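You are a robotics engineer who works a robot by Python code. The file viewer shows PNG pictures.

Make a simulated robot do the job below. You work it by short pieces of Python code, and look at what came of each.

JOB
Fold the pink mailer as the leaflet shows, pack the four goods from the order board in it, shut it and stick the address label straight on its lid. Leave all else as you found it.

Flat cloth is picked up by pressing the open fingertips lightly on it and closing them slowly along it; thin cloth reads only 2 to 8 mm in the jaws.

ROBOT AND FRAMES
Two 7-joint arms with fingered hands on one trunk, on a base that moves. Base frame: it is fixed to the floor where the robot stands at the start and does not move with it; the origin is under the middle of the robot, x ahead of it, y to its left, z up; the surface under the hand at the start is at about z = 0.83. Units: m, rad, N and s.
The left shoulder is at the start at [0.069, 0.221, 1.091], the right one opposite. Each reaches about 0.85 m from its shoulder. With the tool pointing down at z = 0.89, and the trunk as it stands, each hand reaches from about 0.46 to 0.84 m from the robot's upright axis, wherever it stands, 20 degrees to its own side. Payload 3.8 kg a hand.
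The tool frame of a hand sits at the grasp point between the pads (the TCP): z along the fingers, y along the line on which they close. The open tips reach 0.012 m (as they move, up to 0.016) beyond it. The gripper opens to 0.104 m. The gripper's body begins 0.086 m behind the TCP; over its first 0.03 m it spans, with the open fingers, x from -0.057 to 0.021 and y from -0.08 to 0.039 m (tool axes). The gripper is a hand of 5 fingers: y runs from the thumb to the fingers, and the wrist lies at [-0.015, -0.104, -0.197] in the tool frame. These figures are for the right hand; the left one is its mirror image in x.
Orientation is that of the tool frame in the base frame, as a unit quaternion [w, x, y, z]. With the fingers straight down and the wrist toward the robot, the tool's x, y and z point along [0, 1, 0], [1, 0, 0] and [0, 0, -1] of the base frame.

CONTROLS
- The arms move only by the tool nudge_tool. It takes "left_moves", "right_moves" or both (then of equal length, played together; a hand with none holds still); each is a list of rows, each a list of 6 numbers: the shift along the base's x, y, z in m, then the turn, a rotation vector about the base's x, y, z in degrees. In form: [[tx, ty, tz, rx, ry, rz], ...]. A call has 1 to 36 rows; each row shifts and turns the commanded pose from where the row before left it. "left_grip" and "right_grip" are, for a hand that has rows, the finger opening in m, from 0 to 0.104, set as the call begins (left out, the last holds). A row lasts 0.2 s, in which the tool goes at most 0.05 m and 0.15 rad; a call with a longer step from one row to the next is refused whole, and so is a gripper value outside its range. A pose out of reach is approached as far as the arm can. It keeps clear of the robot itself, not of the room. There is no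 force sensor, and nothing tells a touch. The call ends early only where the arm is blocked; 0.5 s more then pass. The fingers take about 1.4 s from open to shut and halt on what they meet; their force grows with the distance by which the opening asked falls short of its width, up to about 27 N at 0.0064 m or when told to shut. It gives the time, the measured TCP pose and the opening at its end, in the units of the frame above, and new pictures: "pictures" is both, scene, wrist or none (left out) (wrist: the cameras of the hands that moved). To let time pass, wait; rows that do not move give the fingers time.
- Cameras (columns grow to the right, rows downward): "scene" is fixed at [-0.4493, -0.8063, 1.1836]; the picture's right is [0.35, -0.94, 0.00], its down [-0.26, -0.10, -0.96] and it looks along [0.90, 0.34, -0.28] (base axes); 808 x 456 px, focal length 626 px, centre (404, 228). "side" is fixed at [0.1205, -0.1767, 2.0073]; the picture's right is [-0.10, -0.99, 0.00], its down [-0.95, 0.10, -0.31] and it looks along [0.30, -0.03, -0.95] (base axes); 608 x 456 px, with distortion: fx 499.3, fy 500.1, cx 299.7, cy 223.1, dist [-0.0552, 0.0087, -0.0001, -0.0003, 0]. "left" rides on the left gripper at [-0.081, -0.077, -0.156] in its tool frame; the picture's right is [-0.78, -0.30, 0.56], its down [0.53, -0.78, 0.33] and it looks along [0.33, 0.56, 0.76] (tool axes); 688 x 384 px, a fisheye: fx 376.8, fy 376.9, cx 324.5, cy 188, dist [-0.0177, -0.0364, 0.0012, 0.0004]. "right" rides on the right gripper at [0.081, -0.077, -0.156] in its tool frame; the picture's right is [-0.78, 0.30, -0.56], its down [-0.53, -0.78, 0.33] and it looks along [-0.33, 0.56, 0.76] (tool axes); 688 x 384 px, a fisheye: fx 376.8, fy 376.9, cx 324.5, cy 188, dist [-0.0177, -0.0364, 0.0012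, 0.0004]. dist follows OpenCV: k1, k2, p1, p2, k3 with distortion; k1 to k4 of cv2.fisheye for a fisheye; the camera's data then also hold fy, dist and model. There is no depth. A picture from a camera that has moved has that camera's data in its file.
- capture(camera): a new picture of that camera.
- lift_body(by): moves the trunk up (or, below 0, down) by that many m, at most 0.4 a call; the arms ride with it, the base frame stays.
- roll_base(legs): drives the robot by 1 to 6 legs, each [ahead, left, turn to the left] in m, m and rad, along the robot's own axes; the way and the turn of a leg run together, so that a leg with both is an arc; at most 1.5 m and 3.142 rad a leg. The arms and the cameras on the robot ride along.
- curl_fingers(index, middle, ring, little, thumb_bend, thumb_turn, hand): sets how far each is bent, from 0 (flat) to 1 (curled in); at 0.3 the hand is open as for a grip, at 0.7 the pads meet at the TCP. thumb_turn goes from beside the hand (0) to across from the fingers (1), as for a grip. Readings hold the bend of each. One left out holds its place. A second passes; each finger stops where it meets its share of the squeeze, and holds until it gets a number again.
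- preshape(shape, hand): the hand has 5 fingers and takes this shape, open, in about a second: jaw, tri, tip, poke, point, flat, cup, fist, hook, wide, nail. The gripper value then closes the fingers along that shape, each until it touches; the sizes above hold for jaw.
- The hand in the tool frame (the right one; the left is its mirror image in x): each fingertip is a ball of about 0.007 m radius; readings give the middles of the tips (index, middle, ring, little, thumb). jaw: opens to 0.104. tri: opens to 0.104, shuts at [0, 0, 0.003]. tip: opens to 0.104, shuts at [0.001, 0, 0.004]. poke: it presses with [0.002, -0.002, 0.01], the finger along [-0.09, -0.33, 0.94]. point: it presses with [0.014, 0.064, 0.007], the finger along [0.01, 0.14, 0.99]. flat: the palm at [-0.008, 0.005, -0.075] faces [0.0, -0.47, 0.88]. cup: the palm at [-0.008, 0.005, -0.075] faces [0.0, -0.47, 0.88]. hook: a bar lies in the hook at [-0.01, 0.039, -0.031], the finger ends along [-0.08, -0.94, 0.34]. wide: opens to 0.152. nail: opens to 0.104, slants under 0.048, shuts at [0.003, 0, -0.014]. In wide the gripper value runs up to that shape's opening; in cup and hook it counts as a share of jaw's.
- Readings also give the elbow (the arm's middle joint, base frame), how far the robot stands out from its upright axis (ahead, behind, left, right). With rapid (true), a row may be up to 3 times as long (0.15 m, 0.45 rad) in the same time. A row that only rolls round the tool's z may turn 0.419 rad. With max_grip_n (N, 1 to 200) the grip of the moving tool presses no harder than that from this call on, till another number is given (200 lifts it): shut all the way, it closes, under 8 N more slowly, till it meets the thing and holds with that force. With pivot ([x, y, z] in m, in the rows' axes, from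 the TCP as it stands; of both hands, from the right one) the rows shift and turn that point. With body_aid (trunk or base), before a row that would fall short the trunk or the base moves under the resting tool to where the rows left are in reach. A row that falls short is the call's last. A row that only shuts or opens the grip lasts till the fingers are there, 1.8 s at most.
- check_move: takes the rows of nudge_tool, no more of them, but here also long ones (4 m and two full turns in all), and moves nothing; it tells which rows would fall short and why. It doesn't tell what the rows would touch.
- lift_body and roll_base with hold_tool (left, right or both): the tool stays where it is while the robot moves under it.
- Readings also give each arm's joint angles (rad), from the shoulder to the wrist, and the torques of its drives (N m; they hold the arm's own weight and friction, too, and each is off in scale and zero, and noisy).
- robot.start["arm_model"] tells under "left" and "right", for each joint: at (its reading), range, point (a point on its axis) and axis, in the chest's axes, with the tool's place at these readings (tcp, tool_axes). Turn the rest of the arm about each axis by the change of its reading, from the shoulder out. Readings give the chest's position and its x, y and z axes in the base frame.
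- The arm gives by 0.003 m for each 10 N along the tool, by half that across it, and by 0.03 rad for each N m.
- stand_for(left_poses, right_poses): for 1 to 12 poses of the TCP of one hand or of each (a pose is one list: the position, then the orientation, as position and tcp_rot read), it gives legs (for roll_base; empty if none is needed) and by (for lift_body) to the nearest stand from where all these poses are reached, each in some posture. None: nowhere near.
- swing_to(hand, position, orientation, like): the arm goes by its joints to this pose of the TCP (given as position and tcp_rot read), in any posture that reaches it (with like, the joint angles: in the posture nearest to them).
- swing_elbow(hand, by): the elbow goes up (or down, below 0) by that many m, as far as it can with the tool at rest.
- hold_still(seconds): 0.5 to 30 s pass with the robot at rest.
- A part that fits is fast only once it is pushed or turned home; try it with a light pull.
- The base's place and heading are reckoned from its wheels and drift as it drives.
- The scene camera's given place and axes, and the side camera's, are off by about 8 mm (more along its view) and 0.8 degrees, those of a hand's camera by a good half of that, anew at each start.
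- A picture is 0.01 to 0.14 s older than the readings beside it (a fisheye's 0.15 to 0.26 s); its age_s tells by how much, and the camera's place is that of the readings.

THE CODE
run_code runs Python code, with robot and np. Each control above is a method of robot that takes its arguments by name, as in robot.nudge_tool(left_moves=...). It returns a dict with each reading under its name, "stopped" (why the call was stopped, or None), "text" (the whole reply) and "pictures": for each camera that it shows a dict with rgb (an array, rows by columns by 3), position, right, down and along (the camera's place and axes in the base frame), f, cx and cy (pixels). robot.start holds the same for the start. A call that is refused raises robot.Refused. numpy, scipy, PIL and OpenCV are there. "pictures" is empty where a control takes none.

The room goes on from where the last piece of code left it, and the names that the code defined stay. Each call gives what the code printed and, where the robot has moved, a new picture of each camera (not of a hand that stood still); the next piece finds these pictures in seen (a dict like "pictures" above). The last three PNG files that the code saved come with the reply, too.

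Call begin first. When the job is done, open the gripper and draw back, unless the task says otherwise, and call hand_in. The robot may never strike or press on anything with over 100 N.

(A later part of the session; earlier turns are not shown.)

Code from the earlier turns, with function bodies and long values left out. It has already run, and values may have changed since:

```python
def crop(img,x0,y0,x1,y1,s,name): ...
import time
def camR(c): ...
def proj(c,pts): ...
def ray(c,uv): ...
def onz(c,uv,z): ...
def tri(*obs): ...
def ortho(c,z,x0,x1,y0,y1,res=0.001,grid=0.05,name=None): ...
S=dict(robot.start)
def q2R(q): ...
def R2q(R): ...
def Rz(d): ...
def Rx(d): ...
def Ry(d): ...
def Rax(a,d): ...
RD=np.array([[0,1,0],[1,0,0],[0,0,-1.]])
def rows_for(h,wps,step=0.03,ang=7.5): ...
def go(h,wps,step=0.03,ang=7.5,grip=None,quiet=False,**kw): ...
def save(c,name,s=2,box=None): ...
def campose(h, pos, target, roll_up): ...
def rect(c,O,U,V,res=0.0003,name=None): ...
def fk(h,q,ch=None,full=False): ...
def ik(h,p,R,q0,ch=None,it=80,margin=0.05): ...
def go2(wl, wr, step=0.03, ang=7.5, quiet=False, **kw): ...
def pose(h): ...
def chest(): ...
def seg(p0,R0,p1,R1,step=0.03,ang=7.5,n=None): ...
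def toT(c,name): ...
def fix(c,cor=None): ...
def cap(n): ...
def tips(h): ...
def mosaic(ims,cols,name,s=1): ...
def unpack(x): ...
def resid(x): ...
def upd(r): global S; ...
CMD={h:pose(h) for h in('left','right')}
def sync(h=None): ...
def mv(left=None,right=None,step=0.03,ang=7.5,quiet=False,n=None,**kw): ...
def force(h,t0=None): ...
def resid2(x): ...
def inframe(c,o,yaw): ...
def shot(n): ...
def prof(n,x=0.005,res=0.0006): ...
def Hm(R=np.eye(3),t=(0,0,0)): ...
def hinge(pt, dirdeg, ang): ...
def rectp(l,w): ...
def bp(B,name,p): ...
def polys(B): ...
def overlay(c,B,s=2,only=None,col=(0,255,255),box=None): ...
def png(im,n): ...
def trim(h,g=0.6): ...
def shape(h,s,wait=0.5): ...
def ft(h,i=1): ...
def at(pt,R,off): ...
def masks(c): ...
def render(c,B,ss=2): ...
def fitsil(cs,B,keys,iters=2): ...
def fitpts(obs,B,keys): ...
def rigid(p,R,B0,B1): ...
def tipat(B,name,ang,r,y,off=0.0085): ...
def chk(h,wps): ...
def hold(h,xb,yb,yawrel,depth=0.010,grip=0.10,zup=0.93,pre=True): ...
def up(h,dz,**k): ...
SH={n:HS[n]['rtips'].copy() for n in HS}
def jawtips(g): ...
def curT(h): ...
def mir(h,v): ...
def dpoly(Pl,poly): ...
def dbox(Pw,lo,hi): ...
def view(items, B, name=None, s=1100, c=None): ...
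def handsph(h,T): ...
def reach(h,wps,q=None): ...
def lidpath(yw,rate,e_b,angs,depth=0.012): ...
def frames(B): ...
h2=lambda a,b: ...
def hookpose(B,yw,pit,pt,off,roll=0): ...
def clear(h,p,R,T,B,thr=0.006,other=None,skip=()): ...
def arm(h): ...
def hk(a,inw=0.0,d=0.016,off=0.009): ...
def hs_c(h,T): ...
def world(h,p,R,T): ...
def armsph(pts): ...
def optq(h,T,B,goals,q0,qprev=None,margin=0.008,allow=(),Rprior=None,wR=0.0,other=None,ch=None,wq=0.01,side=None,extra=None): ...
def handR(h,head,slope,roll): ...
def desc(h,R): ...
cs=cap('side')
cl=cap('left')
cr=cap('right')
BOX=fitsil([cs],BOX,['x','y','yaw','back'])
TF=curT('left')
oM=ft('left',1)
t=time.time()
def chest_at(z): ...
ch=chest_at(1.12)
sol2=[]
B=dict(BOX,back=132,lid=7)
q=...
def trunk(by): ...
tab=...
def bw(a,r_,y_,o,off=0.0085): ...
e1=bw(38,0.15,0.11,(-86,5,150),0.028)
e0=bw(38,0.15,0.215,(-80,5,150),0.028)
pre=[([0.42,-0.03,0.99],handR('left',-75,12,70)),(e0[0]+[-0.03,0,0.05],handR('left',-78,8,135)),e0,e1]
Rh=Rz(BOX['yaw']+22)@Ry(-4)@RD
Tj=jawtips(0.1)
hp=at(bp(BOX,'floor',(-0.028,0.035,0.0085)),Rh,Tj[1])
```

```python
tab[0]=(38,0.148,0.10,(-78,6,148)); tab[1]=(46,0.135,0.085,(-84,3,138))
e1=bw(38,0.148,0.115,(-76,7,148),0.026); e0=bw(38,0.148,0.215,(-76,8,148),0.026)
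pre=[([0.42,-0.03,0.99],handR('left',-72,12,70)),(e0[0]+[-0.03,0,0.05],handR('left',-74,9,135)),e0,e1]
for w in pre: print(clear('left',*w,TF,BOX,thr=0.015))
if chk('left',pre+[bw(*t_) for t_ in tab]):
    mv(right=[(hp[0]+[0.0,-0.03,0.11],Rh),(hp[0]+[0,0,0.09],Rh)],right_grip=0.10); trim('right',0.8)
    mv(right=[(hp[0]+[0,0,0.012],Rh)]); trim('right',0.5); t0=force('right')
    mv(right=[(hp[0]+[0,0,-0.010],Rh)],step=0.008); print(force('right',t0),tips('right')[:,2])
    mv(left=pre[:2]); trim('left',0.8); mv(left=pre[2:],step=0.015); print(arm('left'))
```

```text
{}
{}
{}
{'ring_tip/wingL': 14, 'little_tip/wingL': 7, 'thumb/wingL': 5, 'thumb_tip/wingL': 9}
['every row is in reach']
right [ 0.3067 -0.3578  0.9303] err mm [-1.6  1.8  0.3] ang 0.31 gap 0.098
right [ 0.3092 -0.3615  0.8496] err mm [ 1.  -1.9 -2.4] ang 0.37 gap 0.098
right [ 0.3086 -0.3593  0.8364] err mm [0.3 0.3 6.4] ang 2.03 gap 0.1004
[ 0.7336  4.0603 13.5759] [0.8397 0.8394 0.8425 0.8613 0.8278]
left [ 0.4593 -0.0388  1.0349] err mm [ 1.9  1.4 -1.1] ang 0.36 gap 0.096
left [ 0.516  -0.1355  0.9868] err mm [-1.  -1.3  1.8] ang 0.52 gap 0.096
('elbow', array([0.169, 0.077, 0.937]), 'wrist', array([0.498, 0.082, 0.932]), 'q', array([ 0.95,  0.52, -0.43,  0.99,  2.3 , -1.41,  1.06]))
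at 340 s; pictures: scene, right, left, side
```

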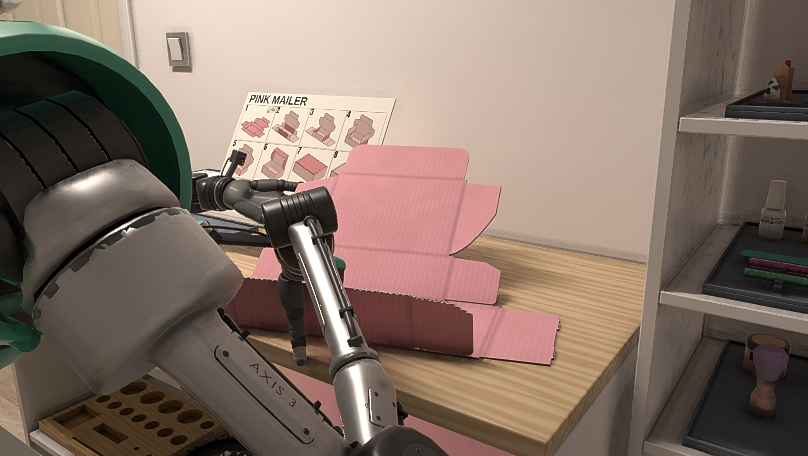

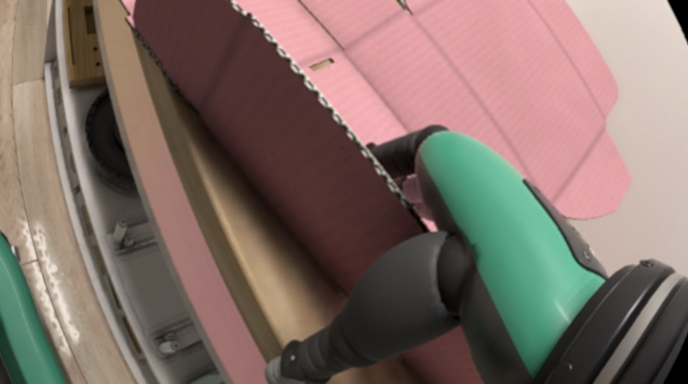

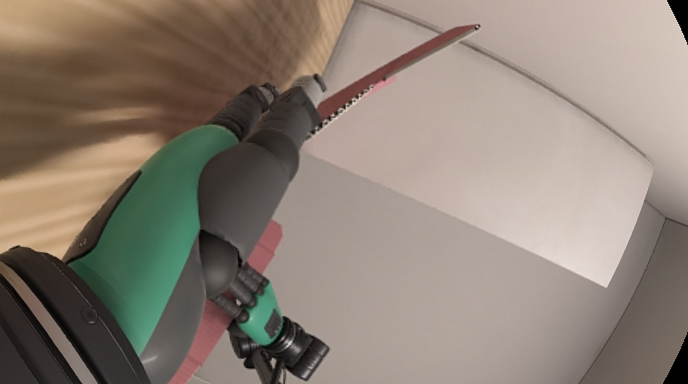

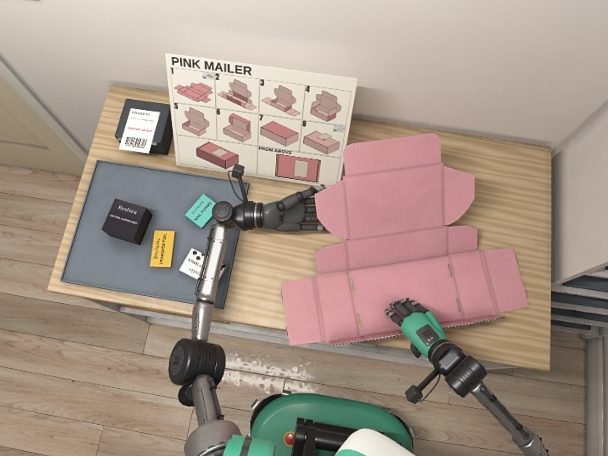

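```python
mv(left=[bw(*t_) for t_ in tab[:7]],step=0.009,ang=4); print(arm('left'),force('right',t0))
cs=cap('side'); cl=cap('left'); cr=cap('right')
B=dict(BOX,back=97,lid=3)
mosaic([overlay(cs,B,2,box=(220,140,560,400)),overlay(cl,B,1)],2,'a.png')
```

```text
left [ 0.3928 -0.2094  0.9199] err mm [ 1.2 -0.  -0.7] ang 0.34 gap 0.096
('elbow', array([0.202, 0.026, 0.95 ]), 'wrist', array([ 0.525, -0.035,  0.965]), 'q', array([ 1.08,  0.35, -0.56,  0.97,  2.  , -1.82, -0.13])) [ 0.2558  3.0627 14.5246]
at 346 s; pictures: scene, left, side, a.png
```

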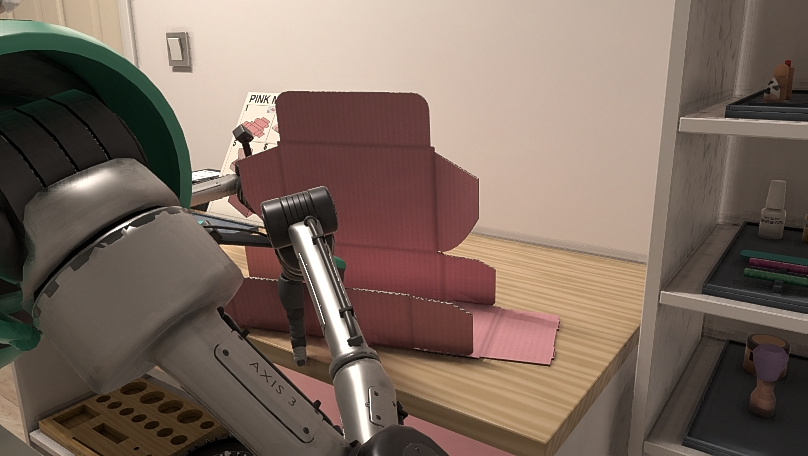

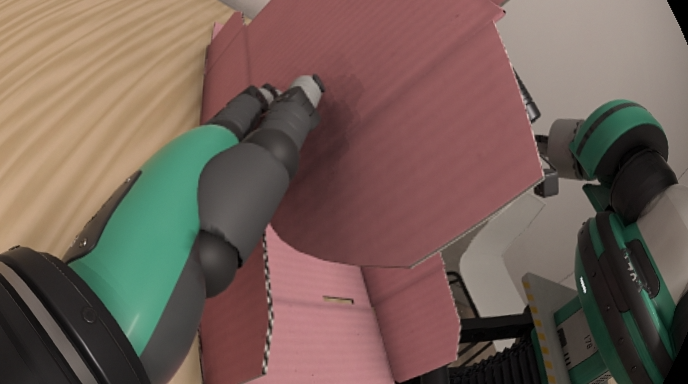

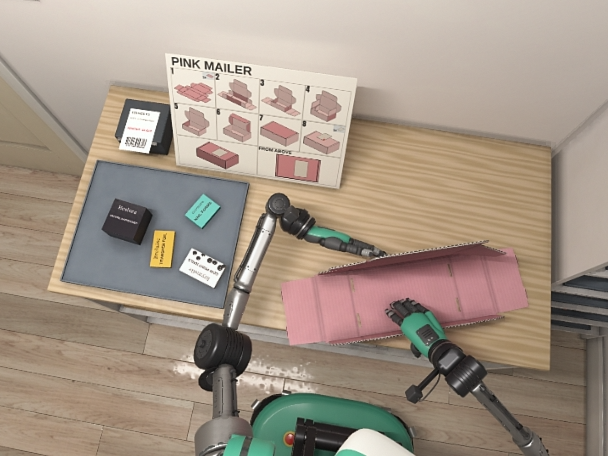

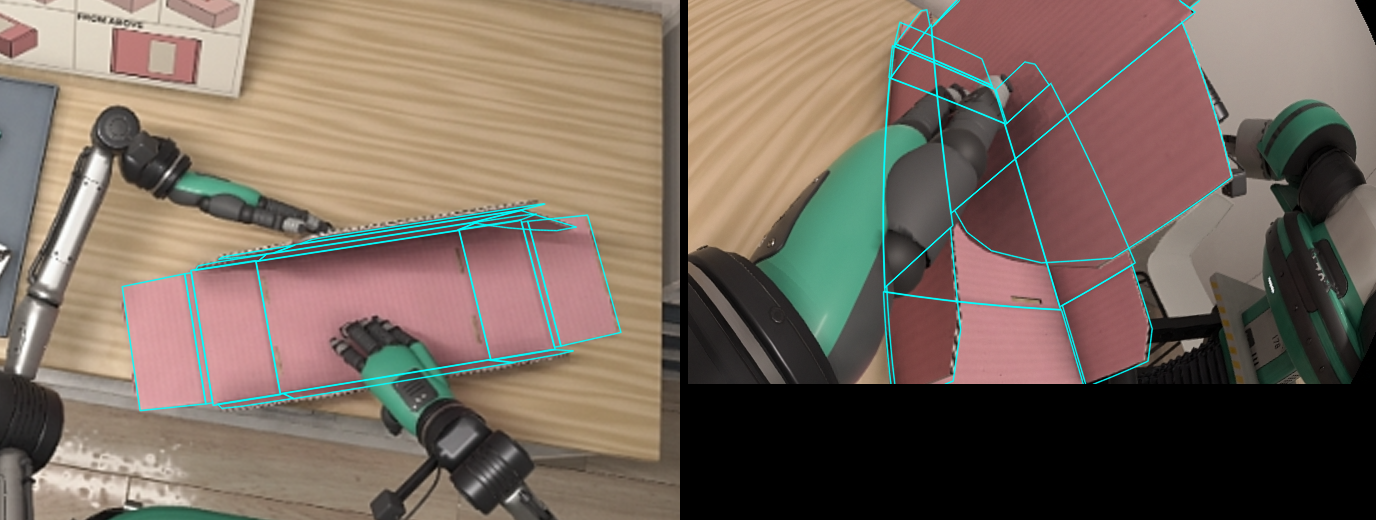

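```python
tab[-1]=(136,0.083,0.04,(-111,16,57))
mv(left=[bw(*t_) for t_ in tab[7:]],step=0.007,ang=4); print(force('right',t0))
upd(robot.hold_still(seconds=1.5))
cl1=cap('left'); cs1=cap('side')
mv(left=[bw(*t_) for t_ in tab[8:3:-1]]+[bw(72,0.088,0.044,(-98,4,96))],step=0.009,ang=5)
upd(robot.hold_still(seconds=1))
cs=cap('side'); cl=cap('left'); cr=cap('right')
b1=fitsil([cl1,cs1],dict(BOX,back=130,lid=5),['back','lid'])
b=fitsil([cl,cs],dict(BOX,back=88,lid=0),['back','lid'])
mosaic([overlay(cl1,b1,1),overlay(cl,b,1)],2,'a.png')
```

```text
left [ 0.37   -0.2142  0.8792] err mm [ 3.1 -1.2 -0.9] ang 0.39 gap 0.0
[-1.185   1.6609 14.8809]
left [ 0.423  -0.2031  0.9356] err mm [ 0.2 -0.7 -0.9] ang 0.16 gap 0.0
{'back': 133.1487, 'lid': 1.0934} it 5 err 1414.1
{'back': 97.781, 'lid': 0.7152} it 11 err 1721.1
at 354 s; pictures: scene, left, side, a.png
```

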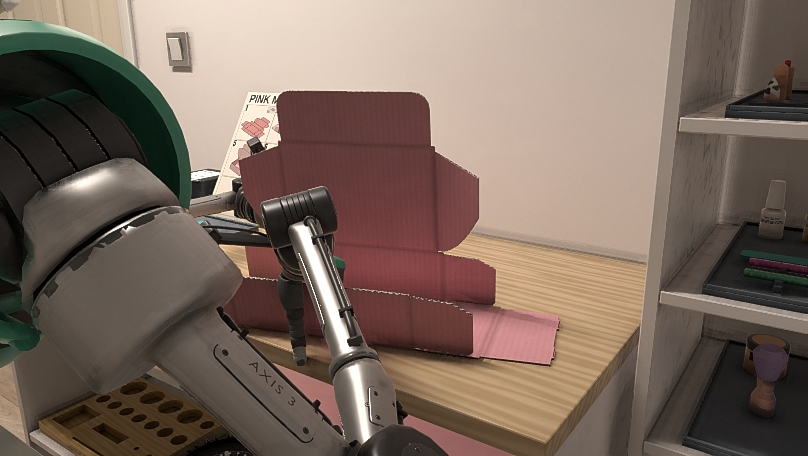

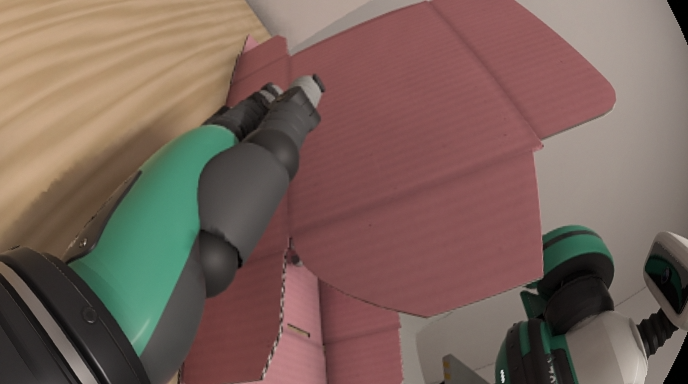

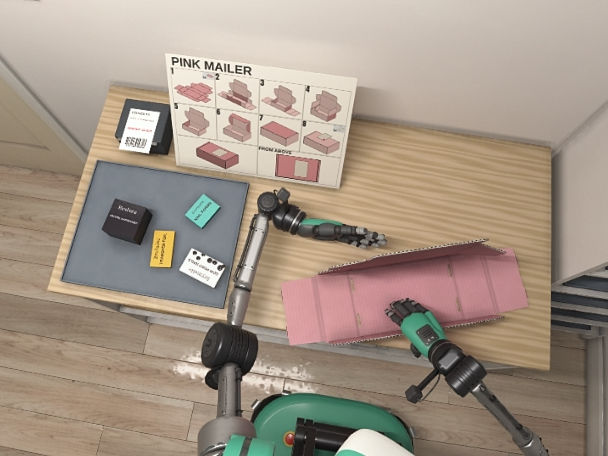

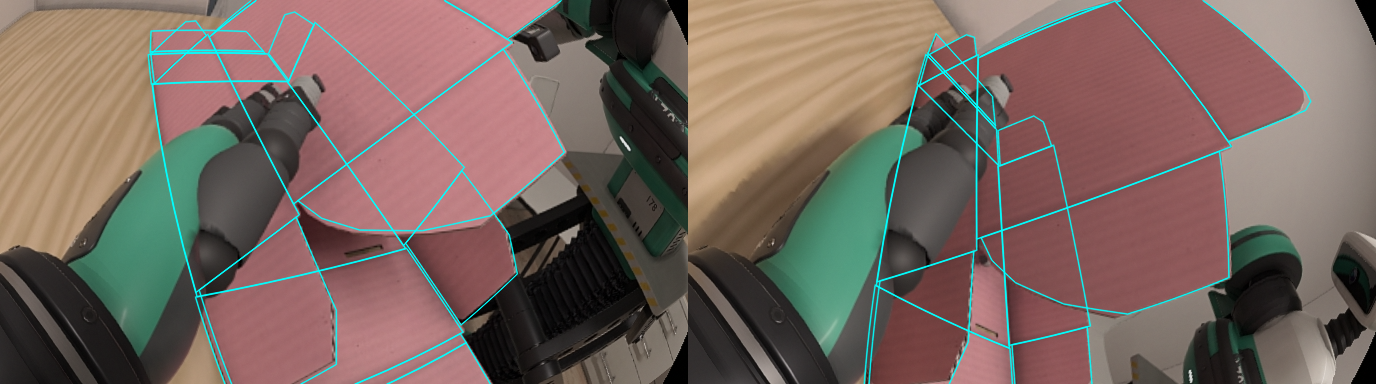

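```python
BOX.update(back=b['back'],lid=b['lid'])
for k in range(2):
    upd(robot.hold_still(seconds=20)); cl=cap('left'); b=fitsil([cl],b,['back'])
cs=cap('side'); b=fitsil([cl,cs],b,['back','front'])
```

```text
{'back': 97.5781} it 1 err 1597.9
{'back': 97.5054} it 0 err 1572.2
{'back': 97.6305, 'front': 80.3512} it 2 err 1785.1
at 395 s; pictures: scene, right, side
```

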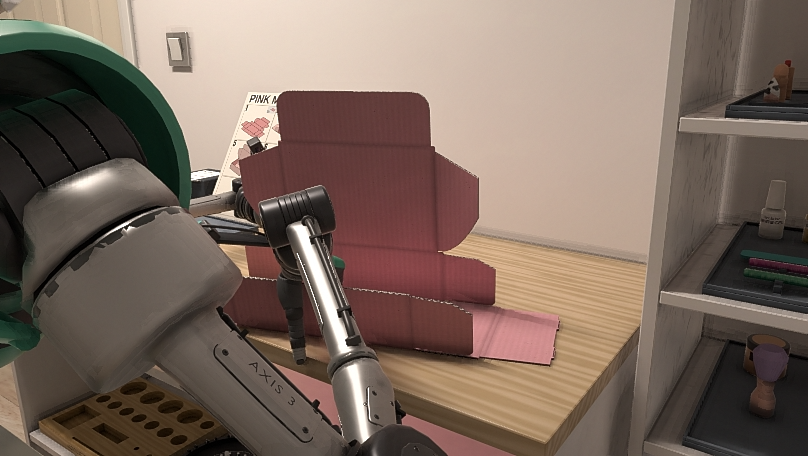

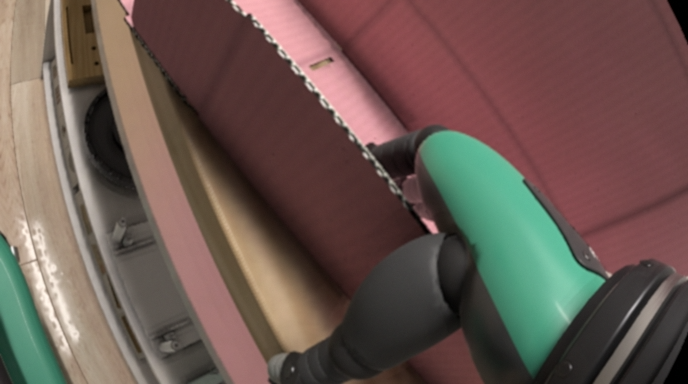

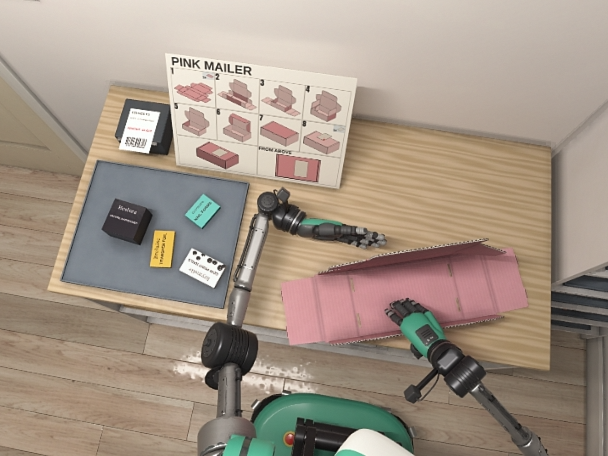

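```python
BOX.update(back=97.6,front=80.4,lid=0.7)
mv(left=[(CMD['left'][0]+[0.0,0.13,0.04],None),([0.42,0.0,1.0],handR('left',-70,25,20))]); trim('left')
up('right',0.11); mv(right=[(CMD['right'][0]+[0.0,-0.10,0.01],None)]); trim('right')
trunk(0.11)
def finger(h):
    shape(h,'flat',0)
    upd(robot.curl_fingers(middle=1,ring=1,little=1,hand=h)); upd(robot.curl_fingers(middle=1,ring=1,little=1,hand=h))
    for k in range(3): upd(robot.curl_fingers(thumb_bend=1,thumb_turn=1,index=0,hand=h))
    print(curT(h),S[h+'_bend'])
finger('left'); TP=curT('left'); oP=ft('left',0)
cl=cap('left'); cr=cap('right'); cs=cap('side')
png(overlay(cl,BOX,1),'a.png')
```

```text
left [ 0.4192 -0.0022  1.0009] err mm [-0.8 -2.2  0.9] ang 0.21 gap 0.0
right [ 0.3088 -0.4613  0.9487] err mm [ 0.5 -1.8 -1.3] ang 0.41 gap 0.097
chest [-0.1094 -0.2738  1.2278] [ 0.4221 -0.001   1.1076] [ 0.3097 -0.4603  1.059 ]
[[ 0.0119  0.0982 -0.0256]
 [-0.0085 -0.0073 -0.0579]
 [-0.0249 -0.0094 -0.0633]
 [-0.0393 -0.0107 -0.0672]
 [ 0.0104  0.0361 -0.0338]] [0.0, 1.0, 1.0, 1.0, 1.0, 0.93]
at 412 s; pictures: scene, right, left, side, a.png
```

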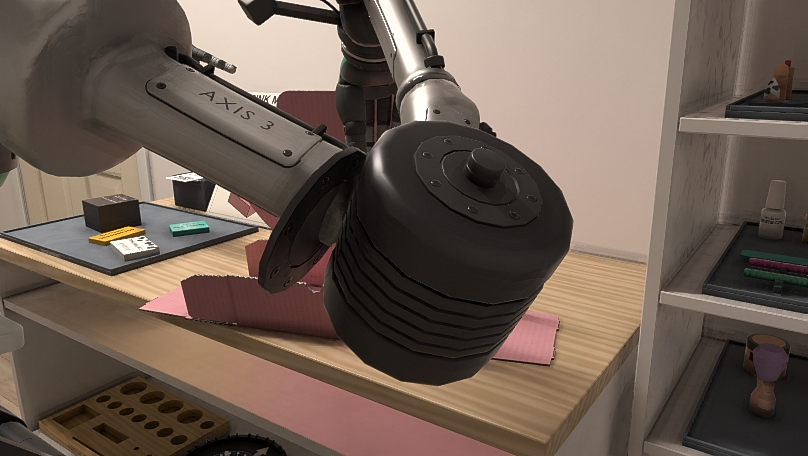

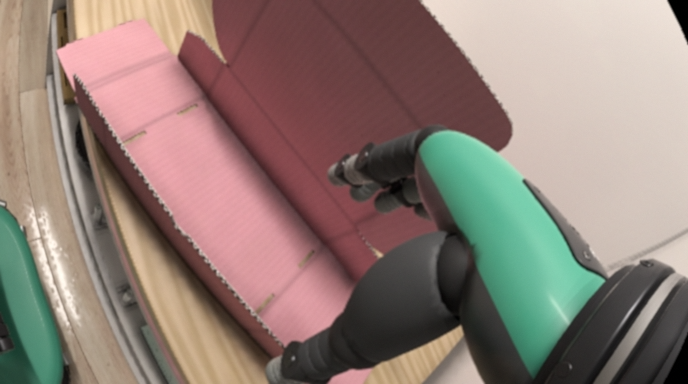

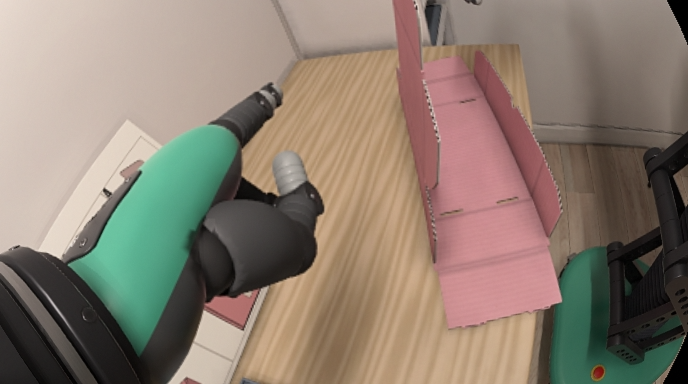

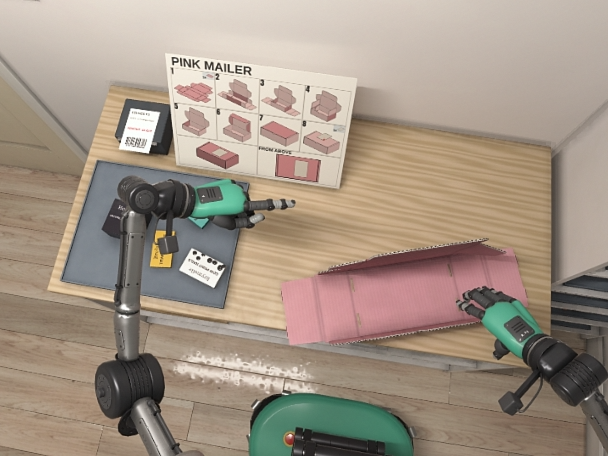

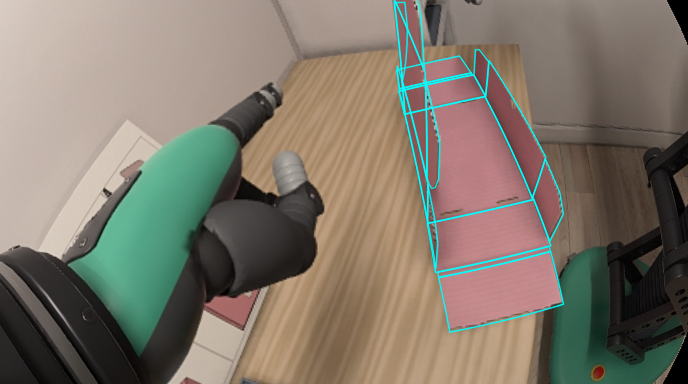

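```python
ES={'eFL':1,'eBL':-1,'eFR':-1,'eBR':1}
def earpose(h,B,name,a,r=0.056,ht=0.036,off=0.0085,slope=30,dh=0):
    s=1 if name[2]=='L' else -1; fr=name[1]=='F'
    # heading: along the box toward its middle, leaning into the push
    lean=np.interp(a,[0,60,90,130],[10,5,0,-5])*(1 if fr else -1)
    R=handR(h,B['yaw']+s*(-90+lean+dh),slope,0)
    b=dict(B); b[name]=a
    return at(bp(b,name,(r,ES[name]*ht,-off)),R,mir(h,TP[0]))
Tj=jawtips(0.1)
for yr,xb,yb in((60,-0.008,-0.035),(70,-0.008,-0.035),(75,-0.012,-0.04)):
    Rh=Rz(BOX['yaw']+yr)@RD; ph=bp(BOX,'floor',(xb,yb)); ph[2]=0.8435
    print(yr,clear('right',ph,Rh,Tj,dict(BOX,front=100,back=104),thr=0.012,skip=('floor','table')),clear('right',ph+[0,0,0.08],Rh,Tj,BOX,thr=0.012))
Rh=Rz(BOX['yaw']+68)@RD; ph=bp(BOX,'floor',(-0.012,-0.035)); ph[2]=0.8435
for nm,B0 in(('eBL',dict(BOX,back=94)),('eFL',dict(BOX,front=88,back=92,eBL=88))):
    path=[earpose('left',B0,nm,0,off=0.03)]
    for a in(0,30,60,90,110,128):
        w=earpose('left',B0,nm,a); path.append(w); b=dict(B0); b[nm]=a
        print(nm,a,clear('left',*w,TP,b,thr=0.008,other=('right',ph,Rh,Tj)))
    chk('left',[(path[0][0]+[0,0.04,0.06],path[0][1])]+path)
```

```text
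60 {'ring/back': 7, 'little/back': -3, 'little_tip/back': 3, 'ring/lid': 7, 'little/lid': -3, 'palm/lid': 1} {'ring/lid': 3, 'ring_tip/lid': 10, 'little/lid': -6, 'little_tip/lid': -4, 'palm/lid': 1}
70 {'little/back': 1, 'little_tip/back': 8, 'little/lid': -1, 'palm/lid': -1, 'wrist/lid': 10, 'wrist/tuck': 12, 'wrist/wingR': -3} {'ring/lid': 10, 'little/lid': -2, 'little_tip/lid': 2, 'palm/lid': 0}
75 {'little/back': 7, 'little/lid': 4, 'palm/lid': 3, 'wrist/lid': 9, 'wrist/tuck': 11, 'flange/wingR': 11, 'wrist/wingR': -9} {'little/lid': 4, 'little_tip/lid': 9, 'palm/lid': 4}
eBL 0 {'index/eBL': 3, 'index_tip/eBL': 0}
eBL 30 {'index/eBL': 7, 'index_tip/eBL': 0}
eBL 60 {'index_tip/eBL': 0}
eBL 90 {'index_tip/eBL': 0}
eBL 110 {'index_tip/eBL': 0}
eBL 128 {'index/eBL': 7, 'index_tip/eBL': 0}
['every row is in reach']
eFL 0 {'index/eFL': 0, 'index_tip/eFL': 0}
eFL 30 {'index/eFL': 5, 'index_tip/eFL': 0}
eFL 60 {'index_tip/eFL': 0}
eFL 90 {'index_tip/eFL': 0}
eFL 110 {'index_tip/eFL': 0}
eFL 128 {'index_tip/eFL': 0}
['every row is in reach']
at 412 s; pictures: scene, side
```

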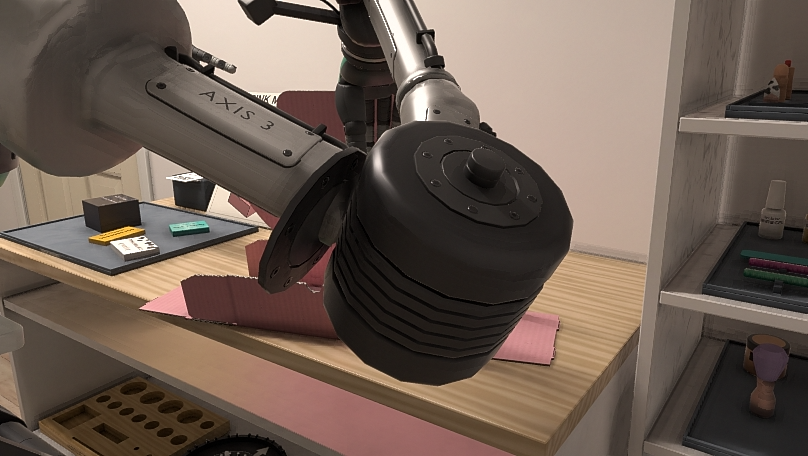

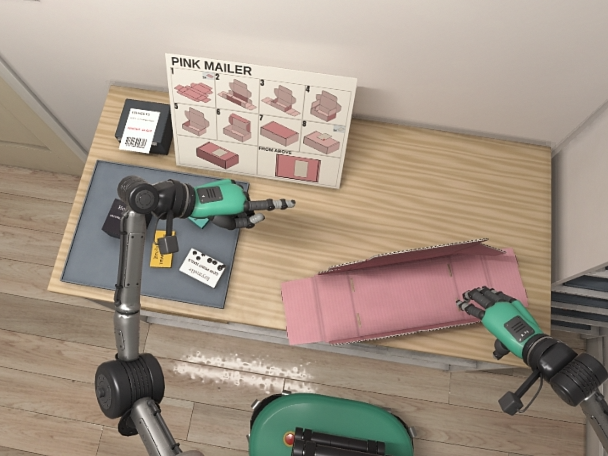

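```python
def hold(h,xb=-0.018,yb=0.035,yr=68,depth=0.009):
    s=1 if h=='right' else -1
    R=Rz(BOX['yaw']+s*yr)@RD; p=bp(BOX,'floor',(xb,-s*yb)); pu=bp(BOX,'floor',(xb-0.014,-s*yb))
    wp=[([pu[0],pu[1],0.945],R),([p[0],p[1],0.858],R)]
    mv(**{h:wp[:1],h+'_grip':0.10},quiet=True); trim(h,0.7); mv(**{h:wp[1:]},quiet=True,step=0.02); trim(h,0.5)
    t=force(h); mv(**{h:[([p[0],p[1],0.8445-depth],R)]},step=0.008,quiet=True); print('hold force',force(h,t).round(1),tips(h)[:,2]); return t
def unhold(h,z=0.95):
    p,R=CMD[h]; b=-0.014*Rz(BOX['yaw'])[:,0]
    mv(**{h:[([p[0],p[1],0.86],R),([p[0]+b[0],p[1]+b[1],z],R)]},quiet=True,step=0.02); trim(h)
mv(right=[(CMD['right'][0]+[-0.02,0,-0.08],None)],quiet=True)
t0=hold('right')
B0=dict(BOX,back=96); w0=earpose('left',B0,'eBL',0,off=0.03)
mv(left=[(w0[0]+[0.0,0.06,0.06],w0[1]),w0]); trim('left',0.8)
mv(left=[earpose('left',dict(BOX,back=np.interp(a,[0,60],[97,92])),'eBL',a) for a in(0,15,30,45,60,75,90,105,118,128)],step=0.008)
cl1=cap('left'); cr1=cap('right'); cs1=cap('side')
mv(left=[earpose('left',dict(BOX,back=92),'eBL',a) for a in(110,90,70,55)],step=0.012)
cl=cap('left'); cr=cap('right'); cs=cap('side')
mosaic([overlay(cr1,dict(BOX,back=91,eBL=125),1),overlay(cr,dict(BOX,back=91,eBL=88),1),overlay(cl1,dict(BOX,back=91,eBL=125),1),overlay(cl,dict(BOX,back=91,eBL=88),1)],2,'a.png')
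```

```text
hold force [0.6 1.9 9. ] [0.8407 0.8405 0.8435 0.8626 0.8395]
left [ 0.4406 -0.0619  0.8289] err mm [-3.  -0.9  0.2] ang 0.14 gap 0.047
left [ 0.3724 -0.1666  0.8243] err mm [0.6 0.4 0.2] ang 0.3 gap 0.046
left [ 0.3756 -0.0963  0.8246] err mm [-0.4  1.5  0.2] ang 0.58 gap 0.0452
at 428 s; pictures: scene, right, left, side, a.png
```

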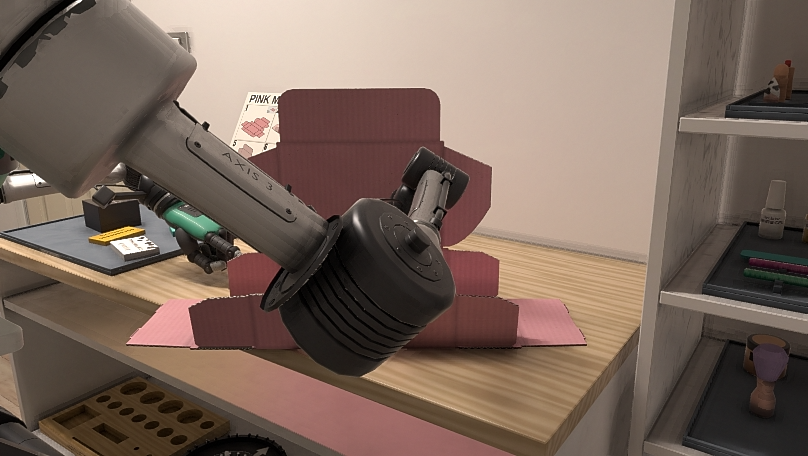

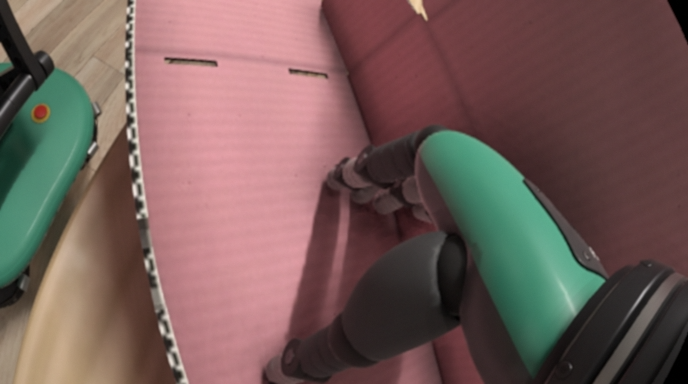

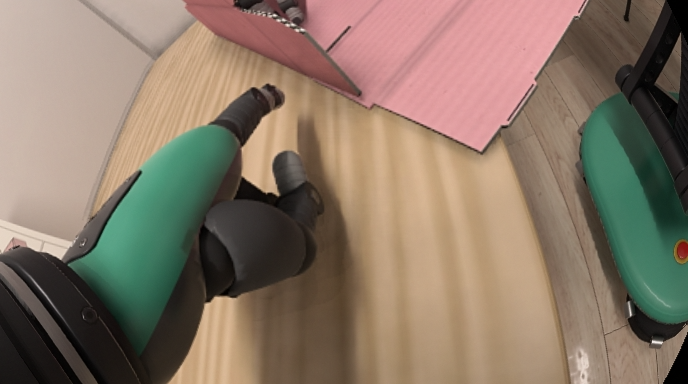

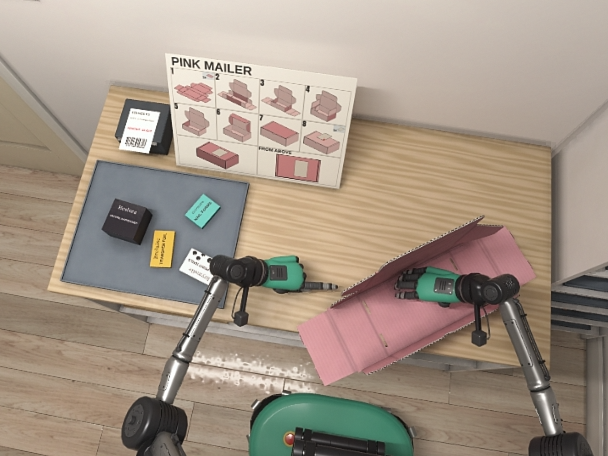

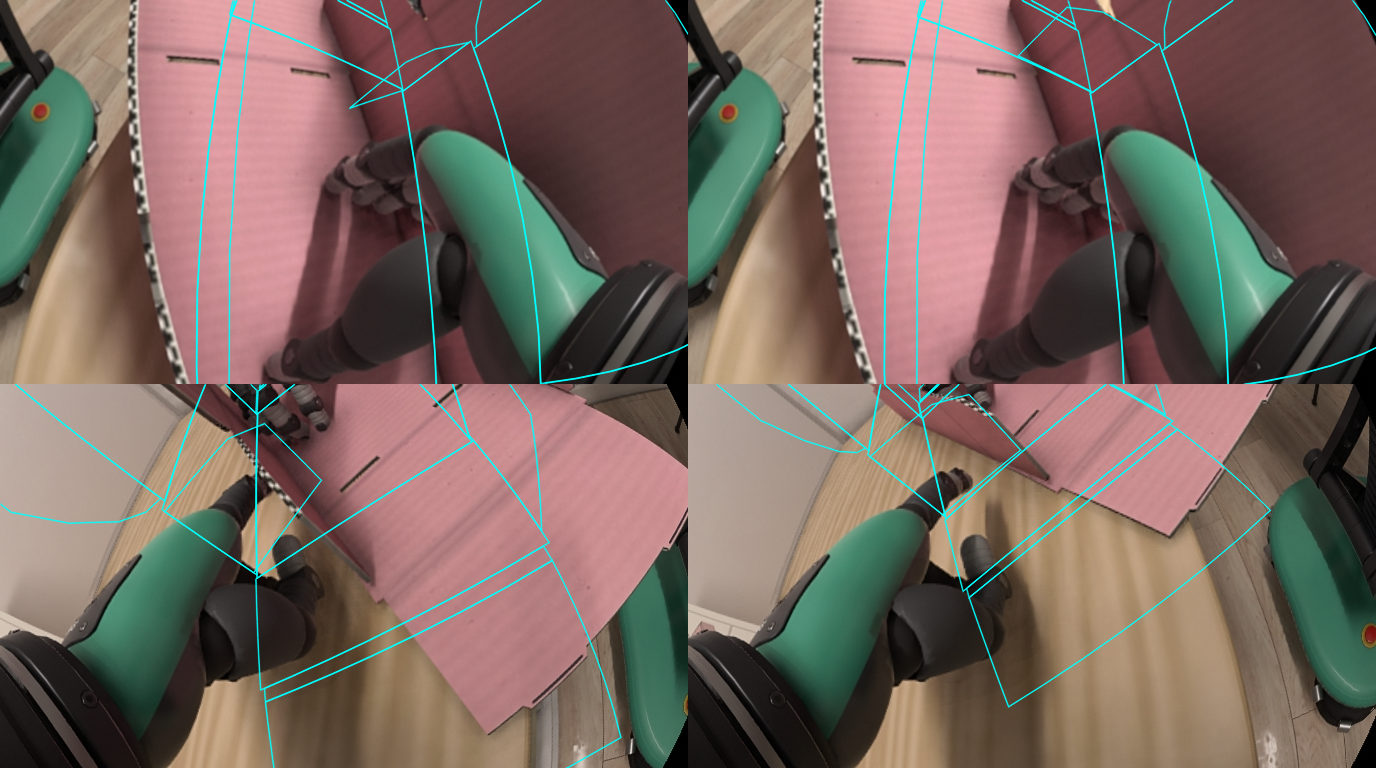

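```python
mv(left=[(CMD['left'][0]+[0.0,0.04,0.07],None)],quiet=True)
cl=cap('left'); cs=cap('side'); cr=cap('right'); cc=cap('scene')
b=fitsil([cs],dict(BOX,x=0.375,y=-0.37,yaw=36,back=96),['x','y','yaw'])
b=fitsil([cs,cl],b,['x','y','yaw','back','front','eBL'])
png(overlay(cl,b,2),'a.png'); png(overlay(cs,b,3,box=(280,190,560,400)),'b.png'); save(cl1,'c.png',5,box=(230,60,450,240))
```

```text
{'x': 0.3892, 'y': -0.3864, 'yaw': 35.45} it 24 err 1584.7
{'x': 0.3857, 'y': -0.3941, 'yaw': 34.1414, 'back': 90.115, 'front': 82.3775, 'eBL': 0.8534} it 8 err 880.5
at 430 s; pictures: scene, left, side, a.png, b.png, c.png
```

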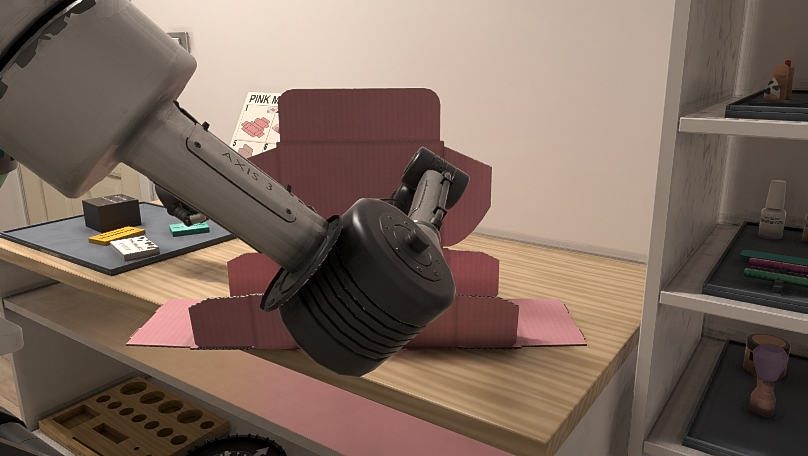

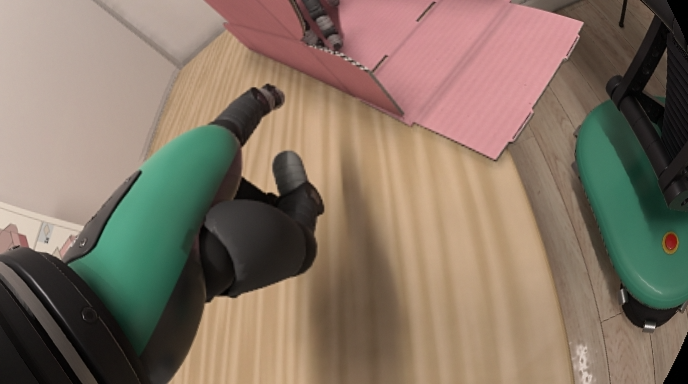

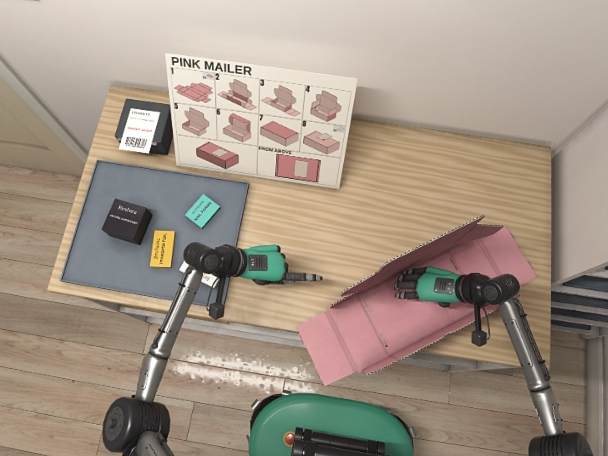

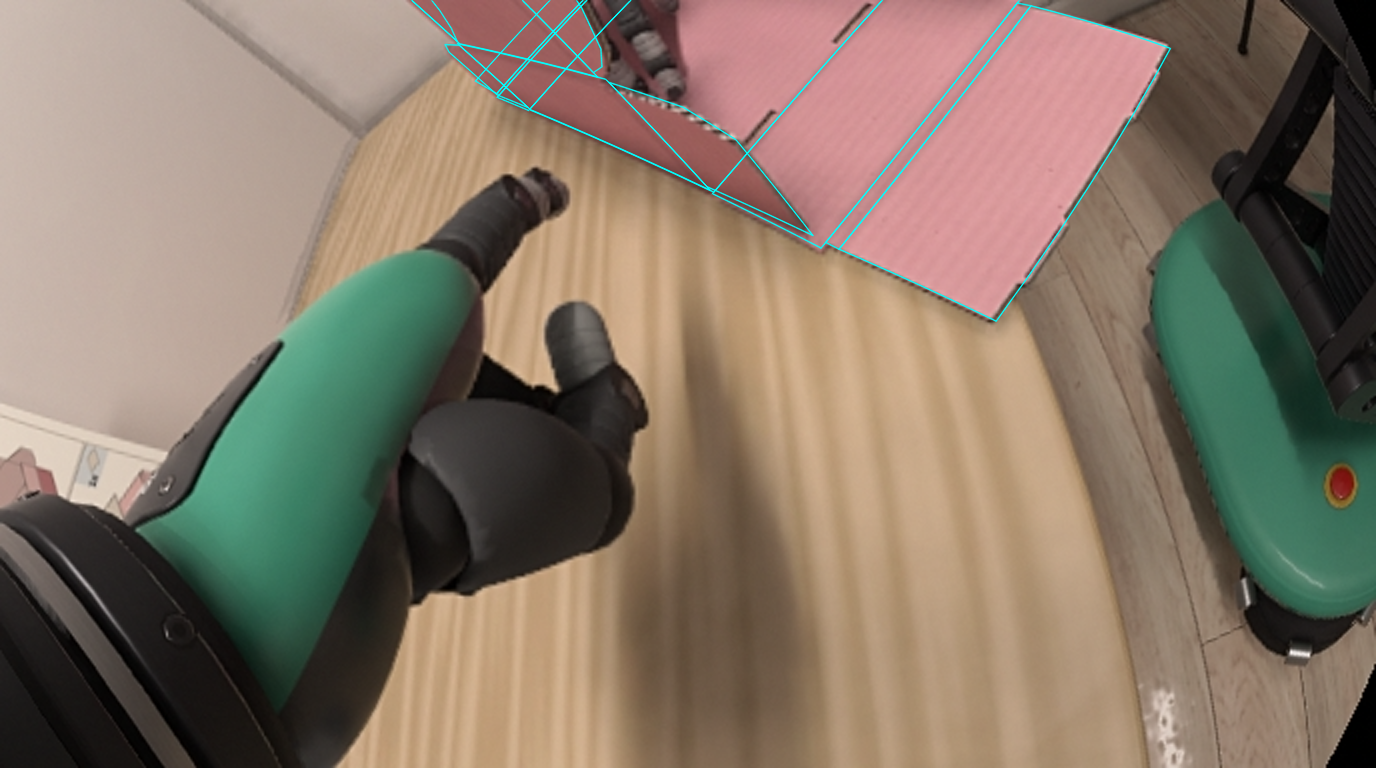

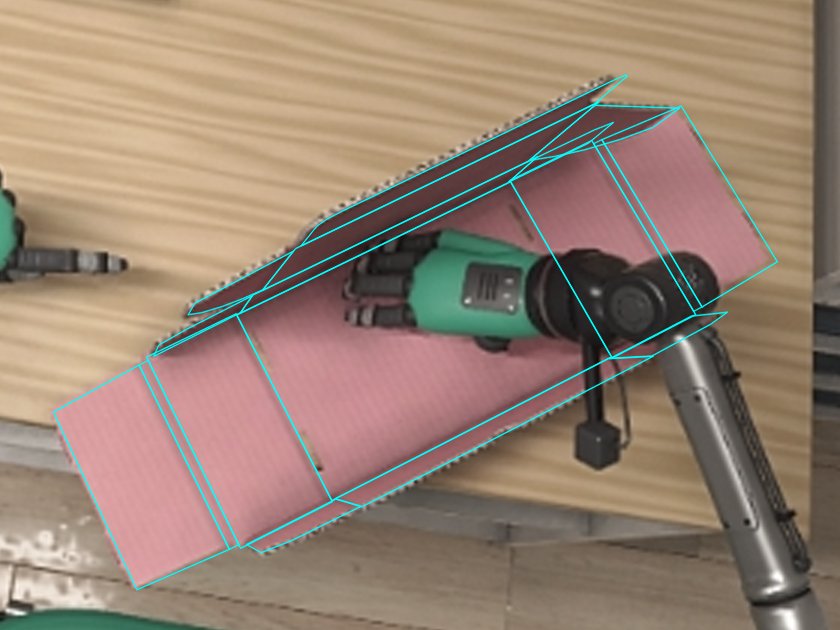

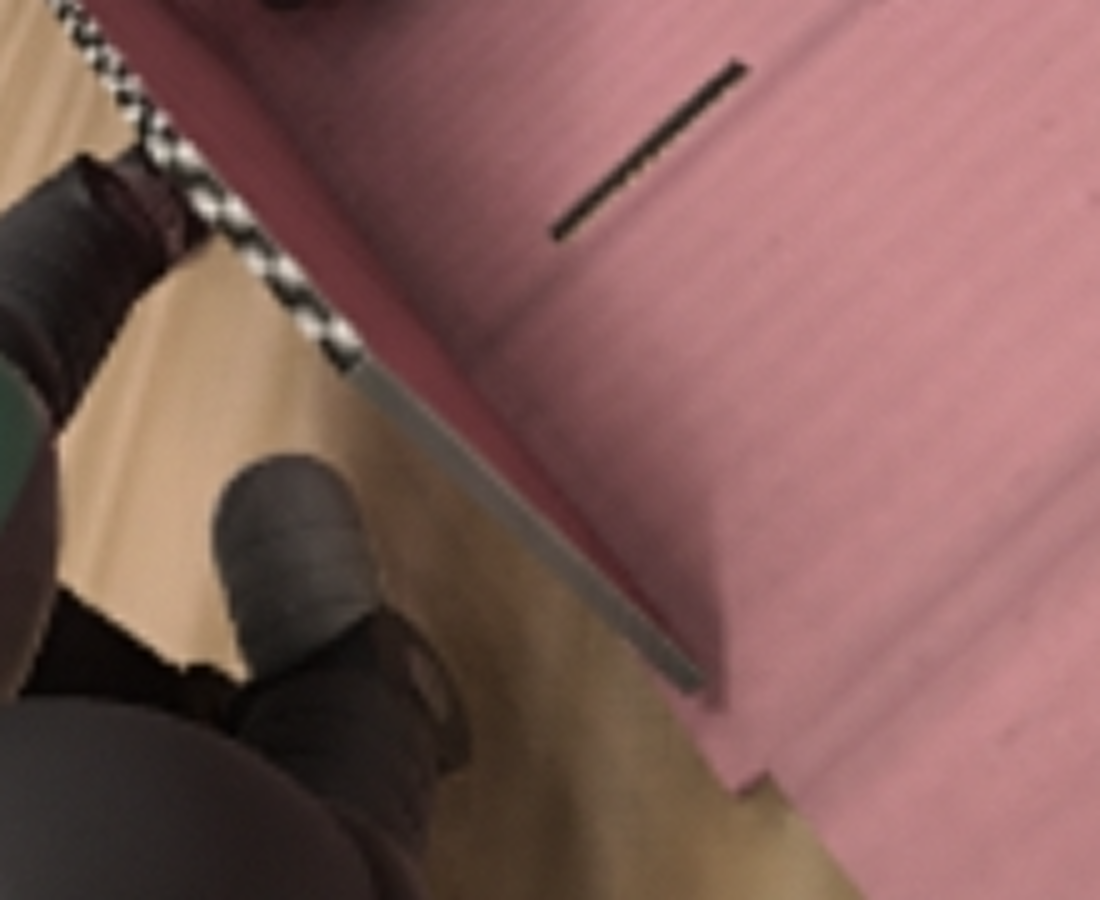

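```python
BOX=dict(b,eBL=0)
def corner(h,B,yb,gap=0.0,z=0.8475,yr=12,g=0.085):
    s=1 if h=='right' else -1; R=Rz(B['yaw']+s*yr)@RD; T=jawtips(g)
    p=bp(B,'floor',(0.0665-gap,s*yb)); p[2]=z
    return at(p,R,mir(h,T[0]))
p,R=CMD['right']; mv(right=[([p[0],p[1],0.86],R)],quiet=True)
w1=corner('right',BOX,0.095,gap=0.022,z=0.95); w2=corner('right',BOX,0.095,gap=0.018); w3=corner('right',BOX,0.095,gap=0.004)
wa=(np.r_[p[:2]-0.02*Rz(BOX['yaw'])[:2,0],0.955],R)
for w in(wa,w1,w2,w3): print(clear('right',*w,jawtips(0.085),BOX,thr=0.008,skip=('floor','table'),other=('left',*pose('left'),TP)))
print(clear('right',*corner('right',BOX,0.05,z=0.8403),jawtips(0.085),dict(BOX,back=86,eBL=128),thr=0.012,skip=('floor','table'),other=('left',*earpose('left',BOX,'eBL',128,ht=0.025),TP)))
chk('right',[wa,w1,w2,w3])
```

```text
{}
{'middle/lid': 5, 'ring/lid': 7}
{'middle/back': 2, 'ring/back': 4, 'middle/lid': 7}
{'index/back': 3, 'index_tip/back': 5, 'middle/back': -9, 'middle_tip/back': -2, 'ring/back': -10, 'ring_tip/back': -4, 'little/back': -5, 'little_tip/back': -4, 'middle/lid': -5, 'ring/lid': -3, 'little/lid': -1}
{'index/back': 1, 'index_tip/back': 2, 'middle/back': -9, 'middle_tip/back': -5, 'ring/back': -9, 'ring_tip/back': -6, 'little/back': -5, 'little_tip/back': -5, 'middle/lid': 0, 'ring/lid': 0, 'little/lid': 4}
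['every row is in reach']
at 430 s; pictures: scene, right, side
```

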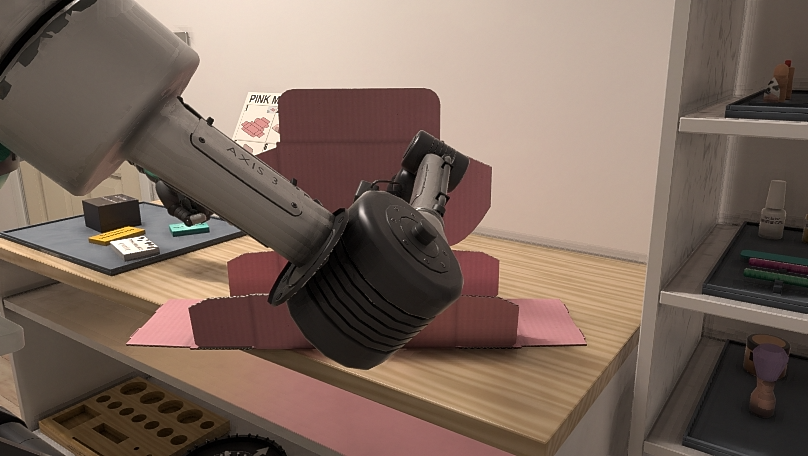

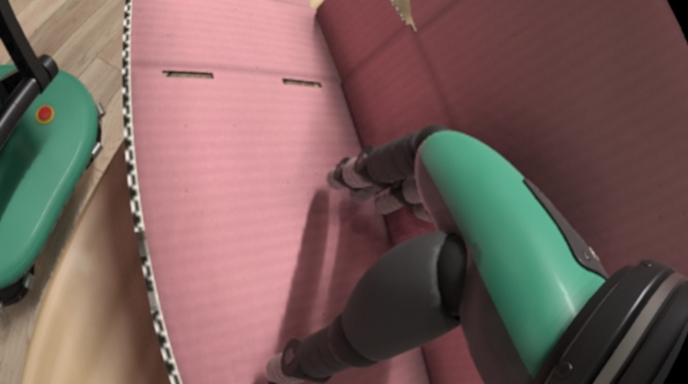

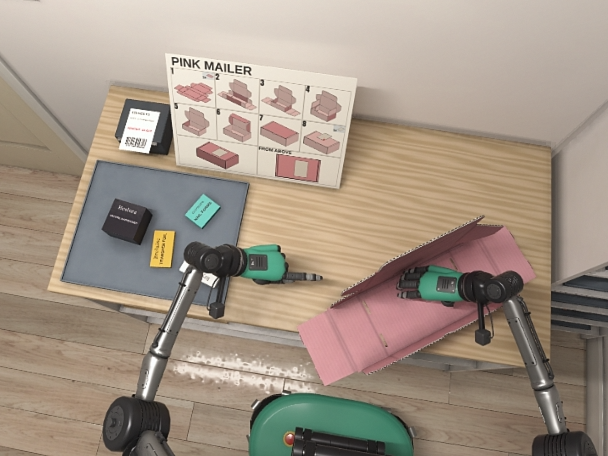

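```python
mv(right=[wa,w1],right_grip=0.085); trim('right')
w2=corner('right',BOX,0.105,gap=0.02); mv(right=[w2],step=0.02)
ex=Rz(BOX['yaw']-8)[:,0]
mv(right=[(w2[0]+ex*0.075,Rz(-10)@w2[1])],step=0.008,ang=2)
mv(right=[(CMD['right'][0]-ex*0.012,None)],quiet=True)
cs=cap('side'); cl=cap('left'); cr=cap('right')
b=fitsil([cs],dict(BOX,x=0.43,y=-0.36,yaw=24),['x','y','yaw'])
b=fitsil([cs,cl],b,['x','y','yaw','back'])
mosaic([overlay(cs,b,2,box=(240,170,580,362)),overlay(cr,b,1)],2,'a.png')
```

```text
right [ 0.3388 -0.3328  0.9541] err mm [-0.1 -2.1  0.6] ang 0.67 gap 0.0794
right [ 0.3341 -0.3227  0.8515] err mm [-0.8 -1.3  0.5] ang 0.44 gap 0.0856
right [ 0.4044 -0.2886  0.8522] err mm [ 2.1 -0.3  1.2] ang 0.74 gap 0.0856
{'x': 0.4259, 'y': -0.3581, 'yaw': 20.9022} it 24 err 2080.1
{'x': 0.4199, 'y': -0.3658, 'yaw': 21.3779, 'back': 84.6939} it 6 err 989.9
at 438 s; pictures: scene, right, side, a.png
```

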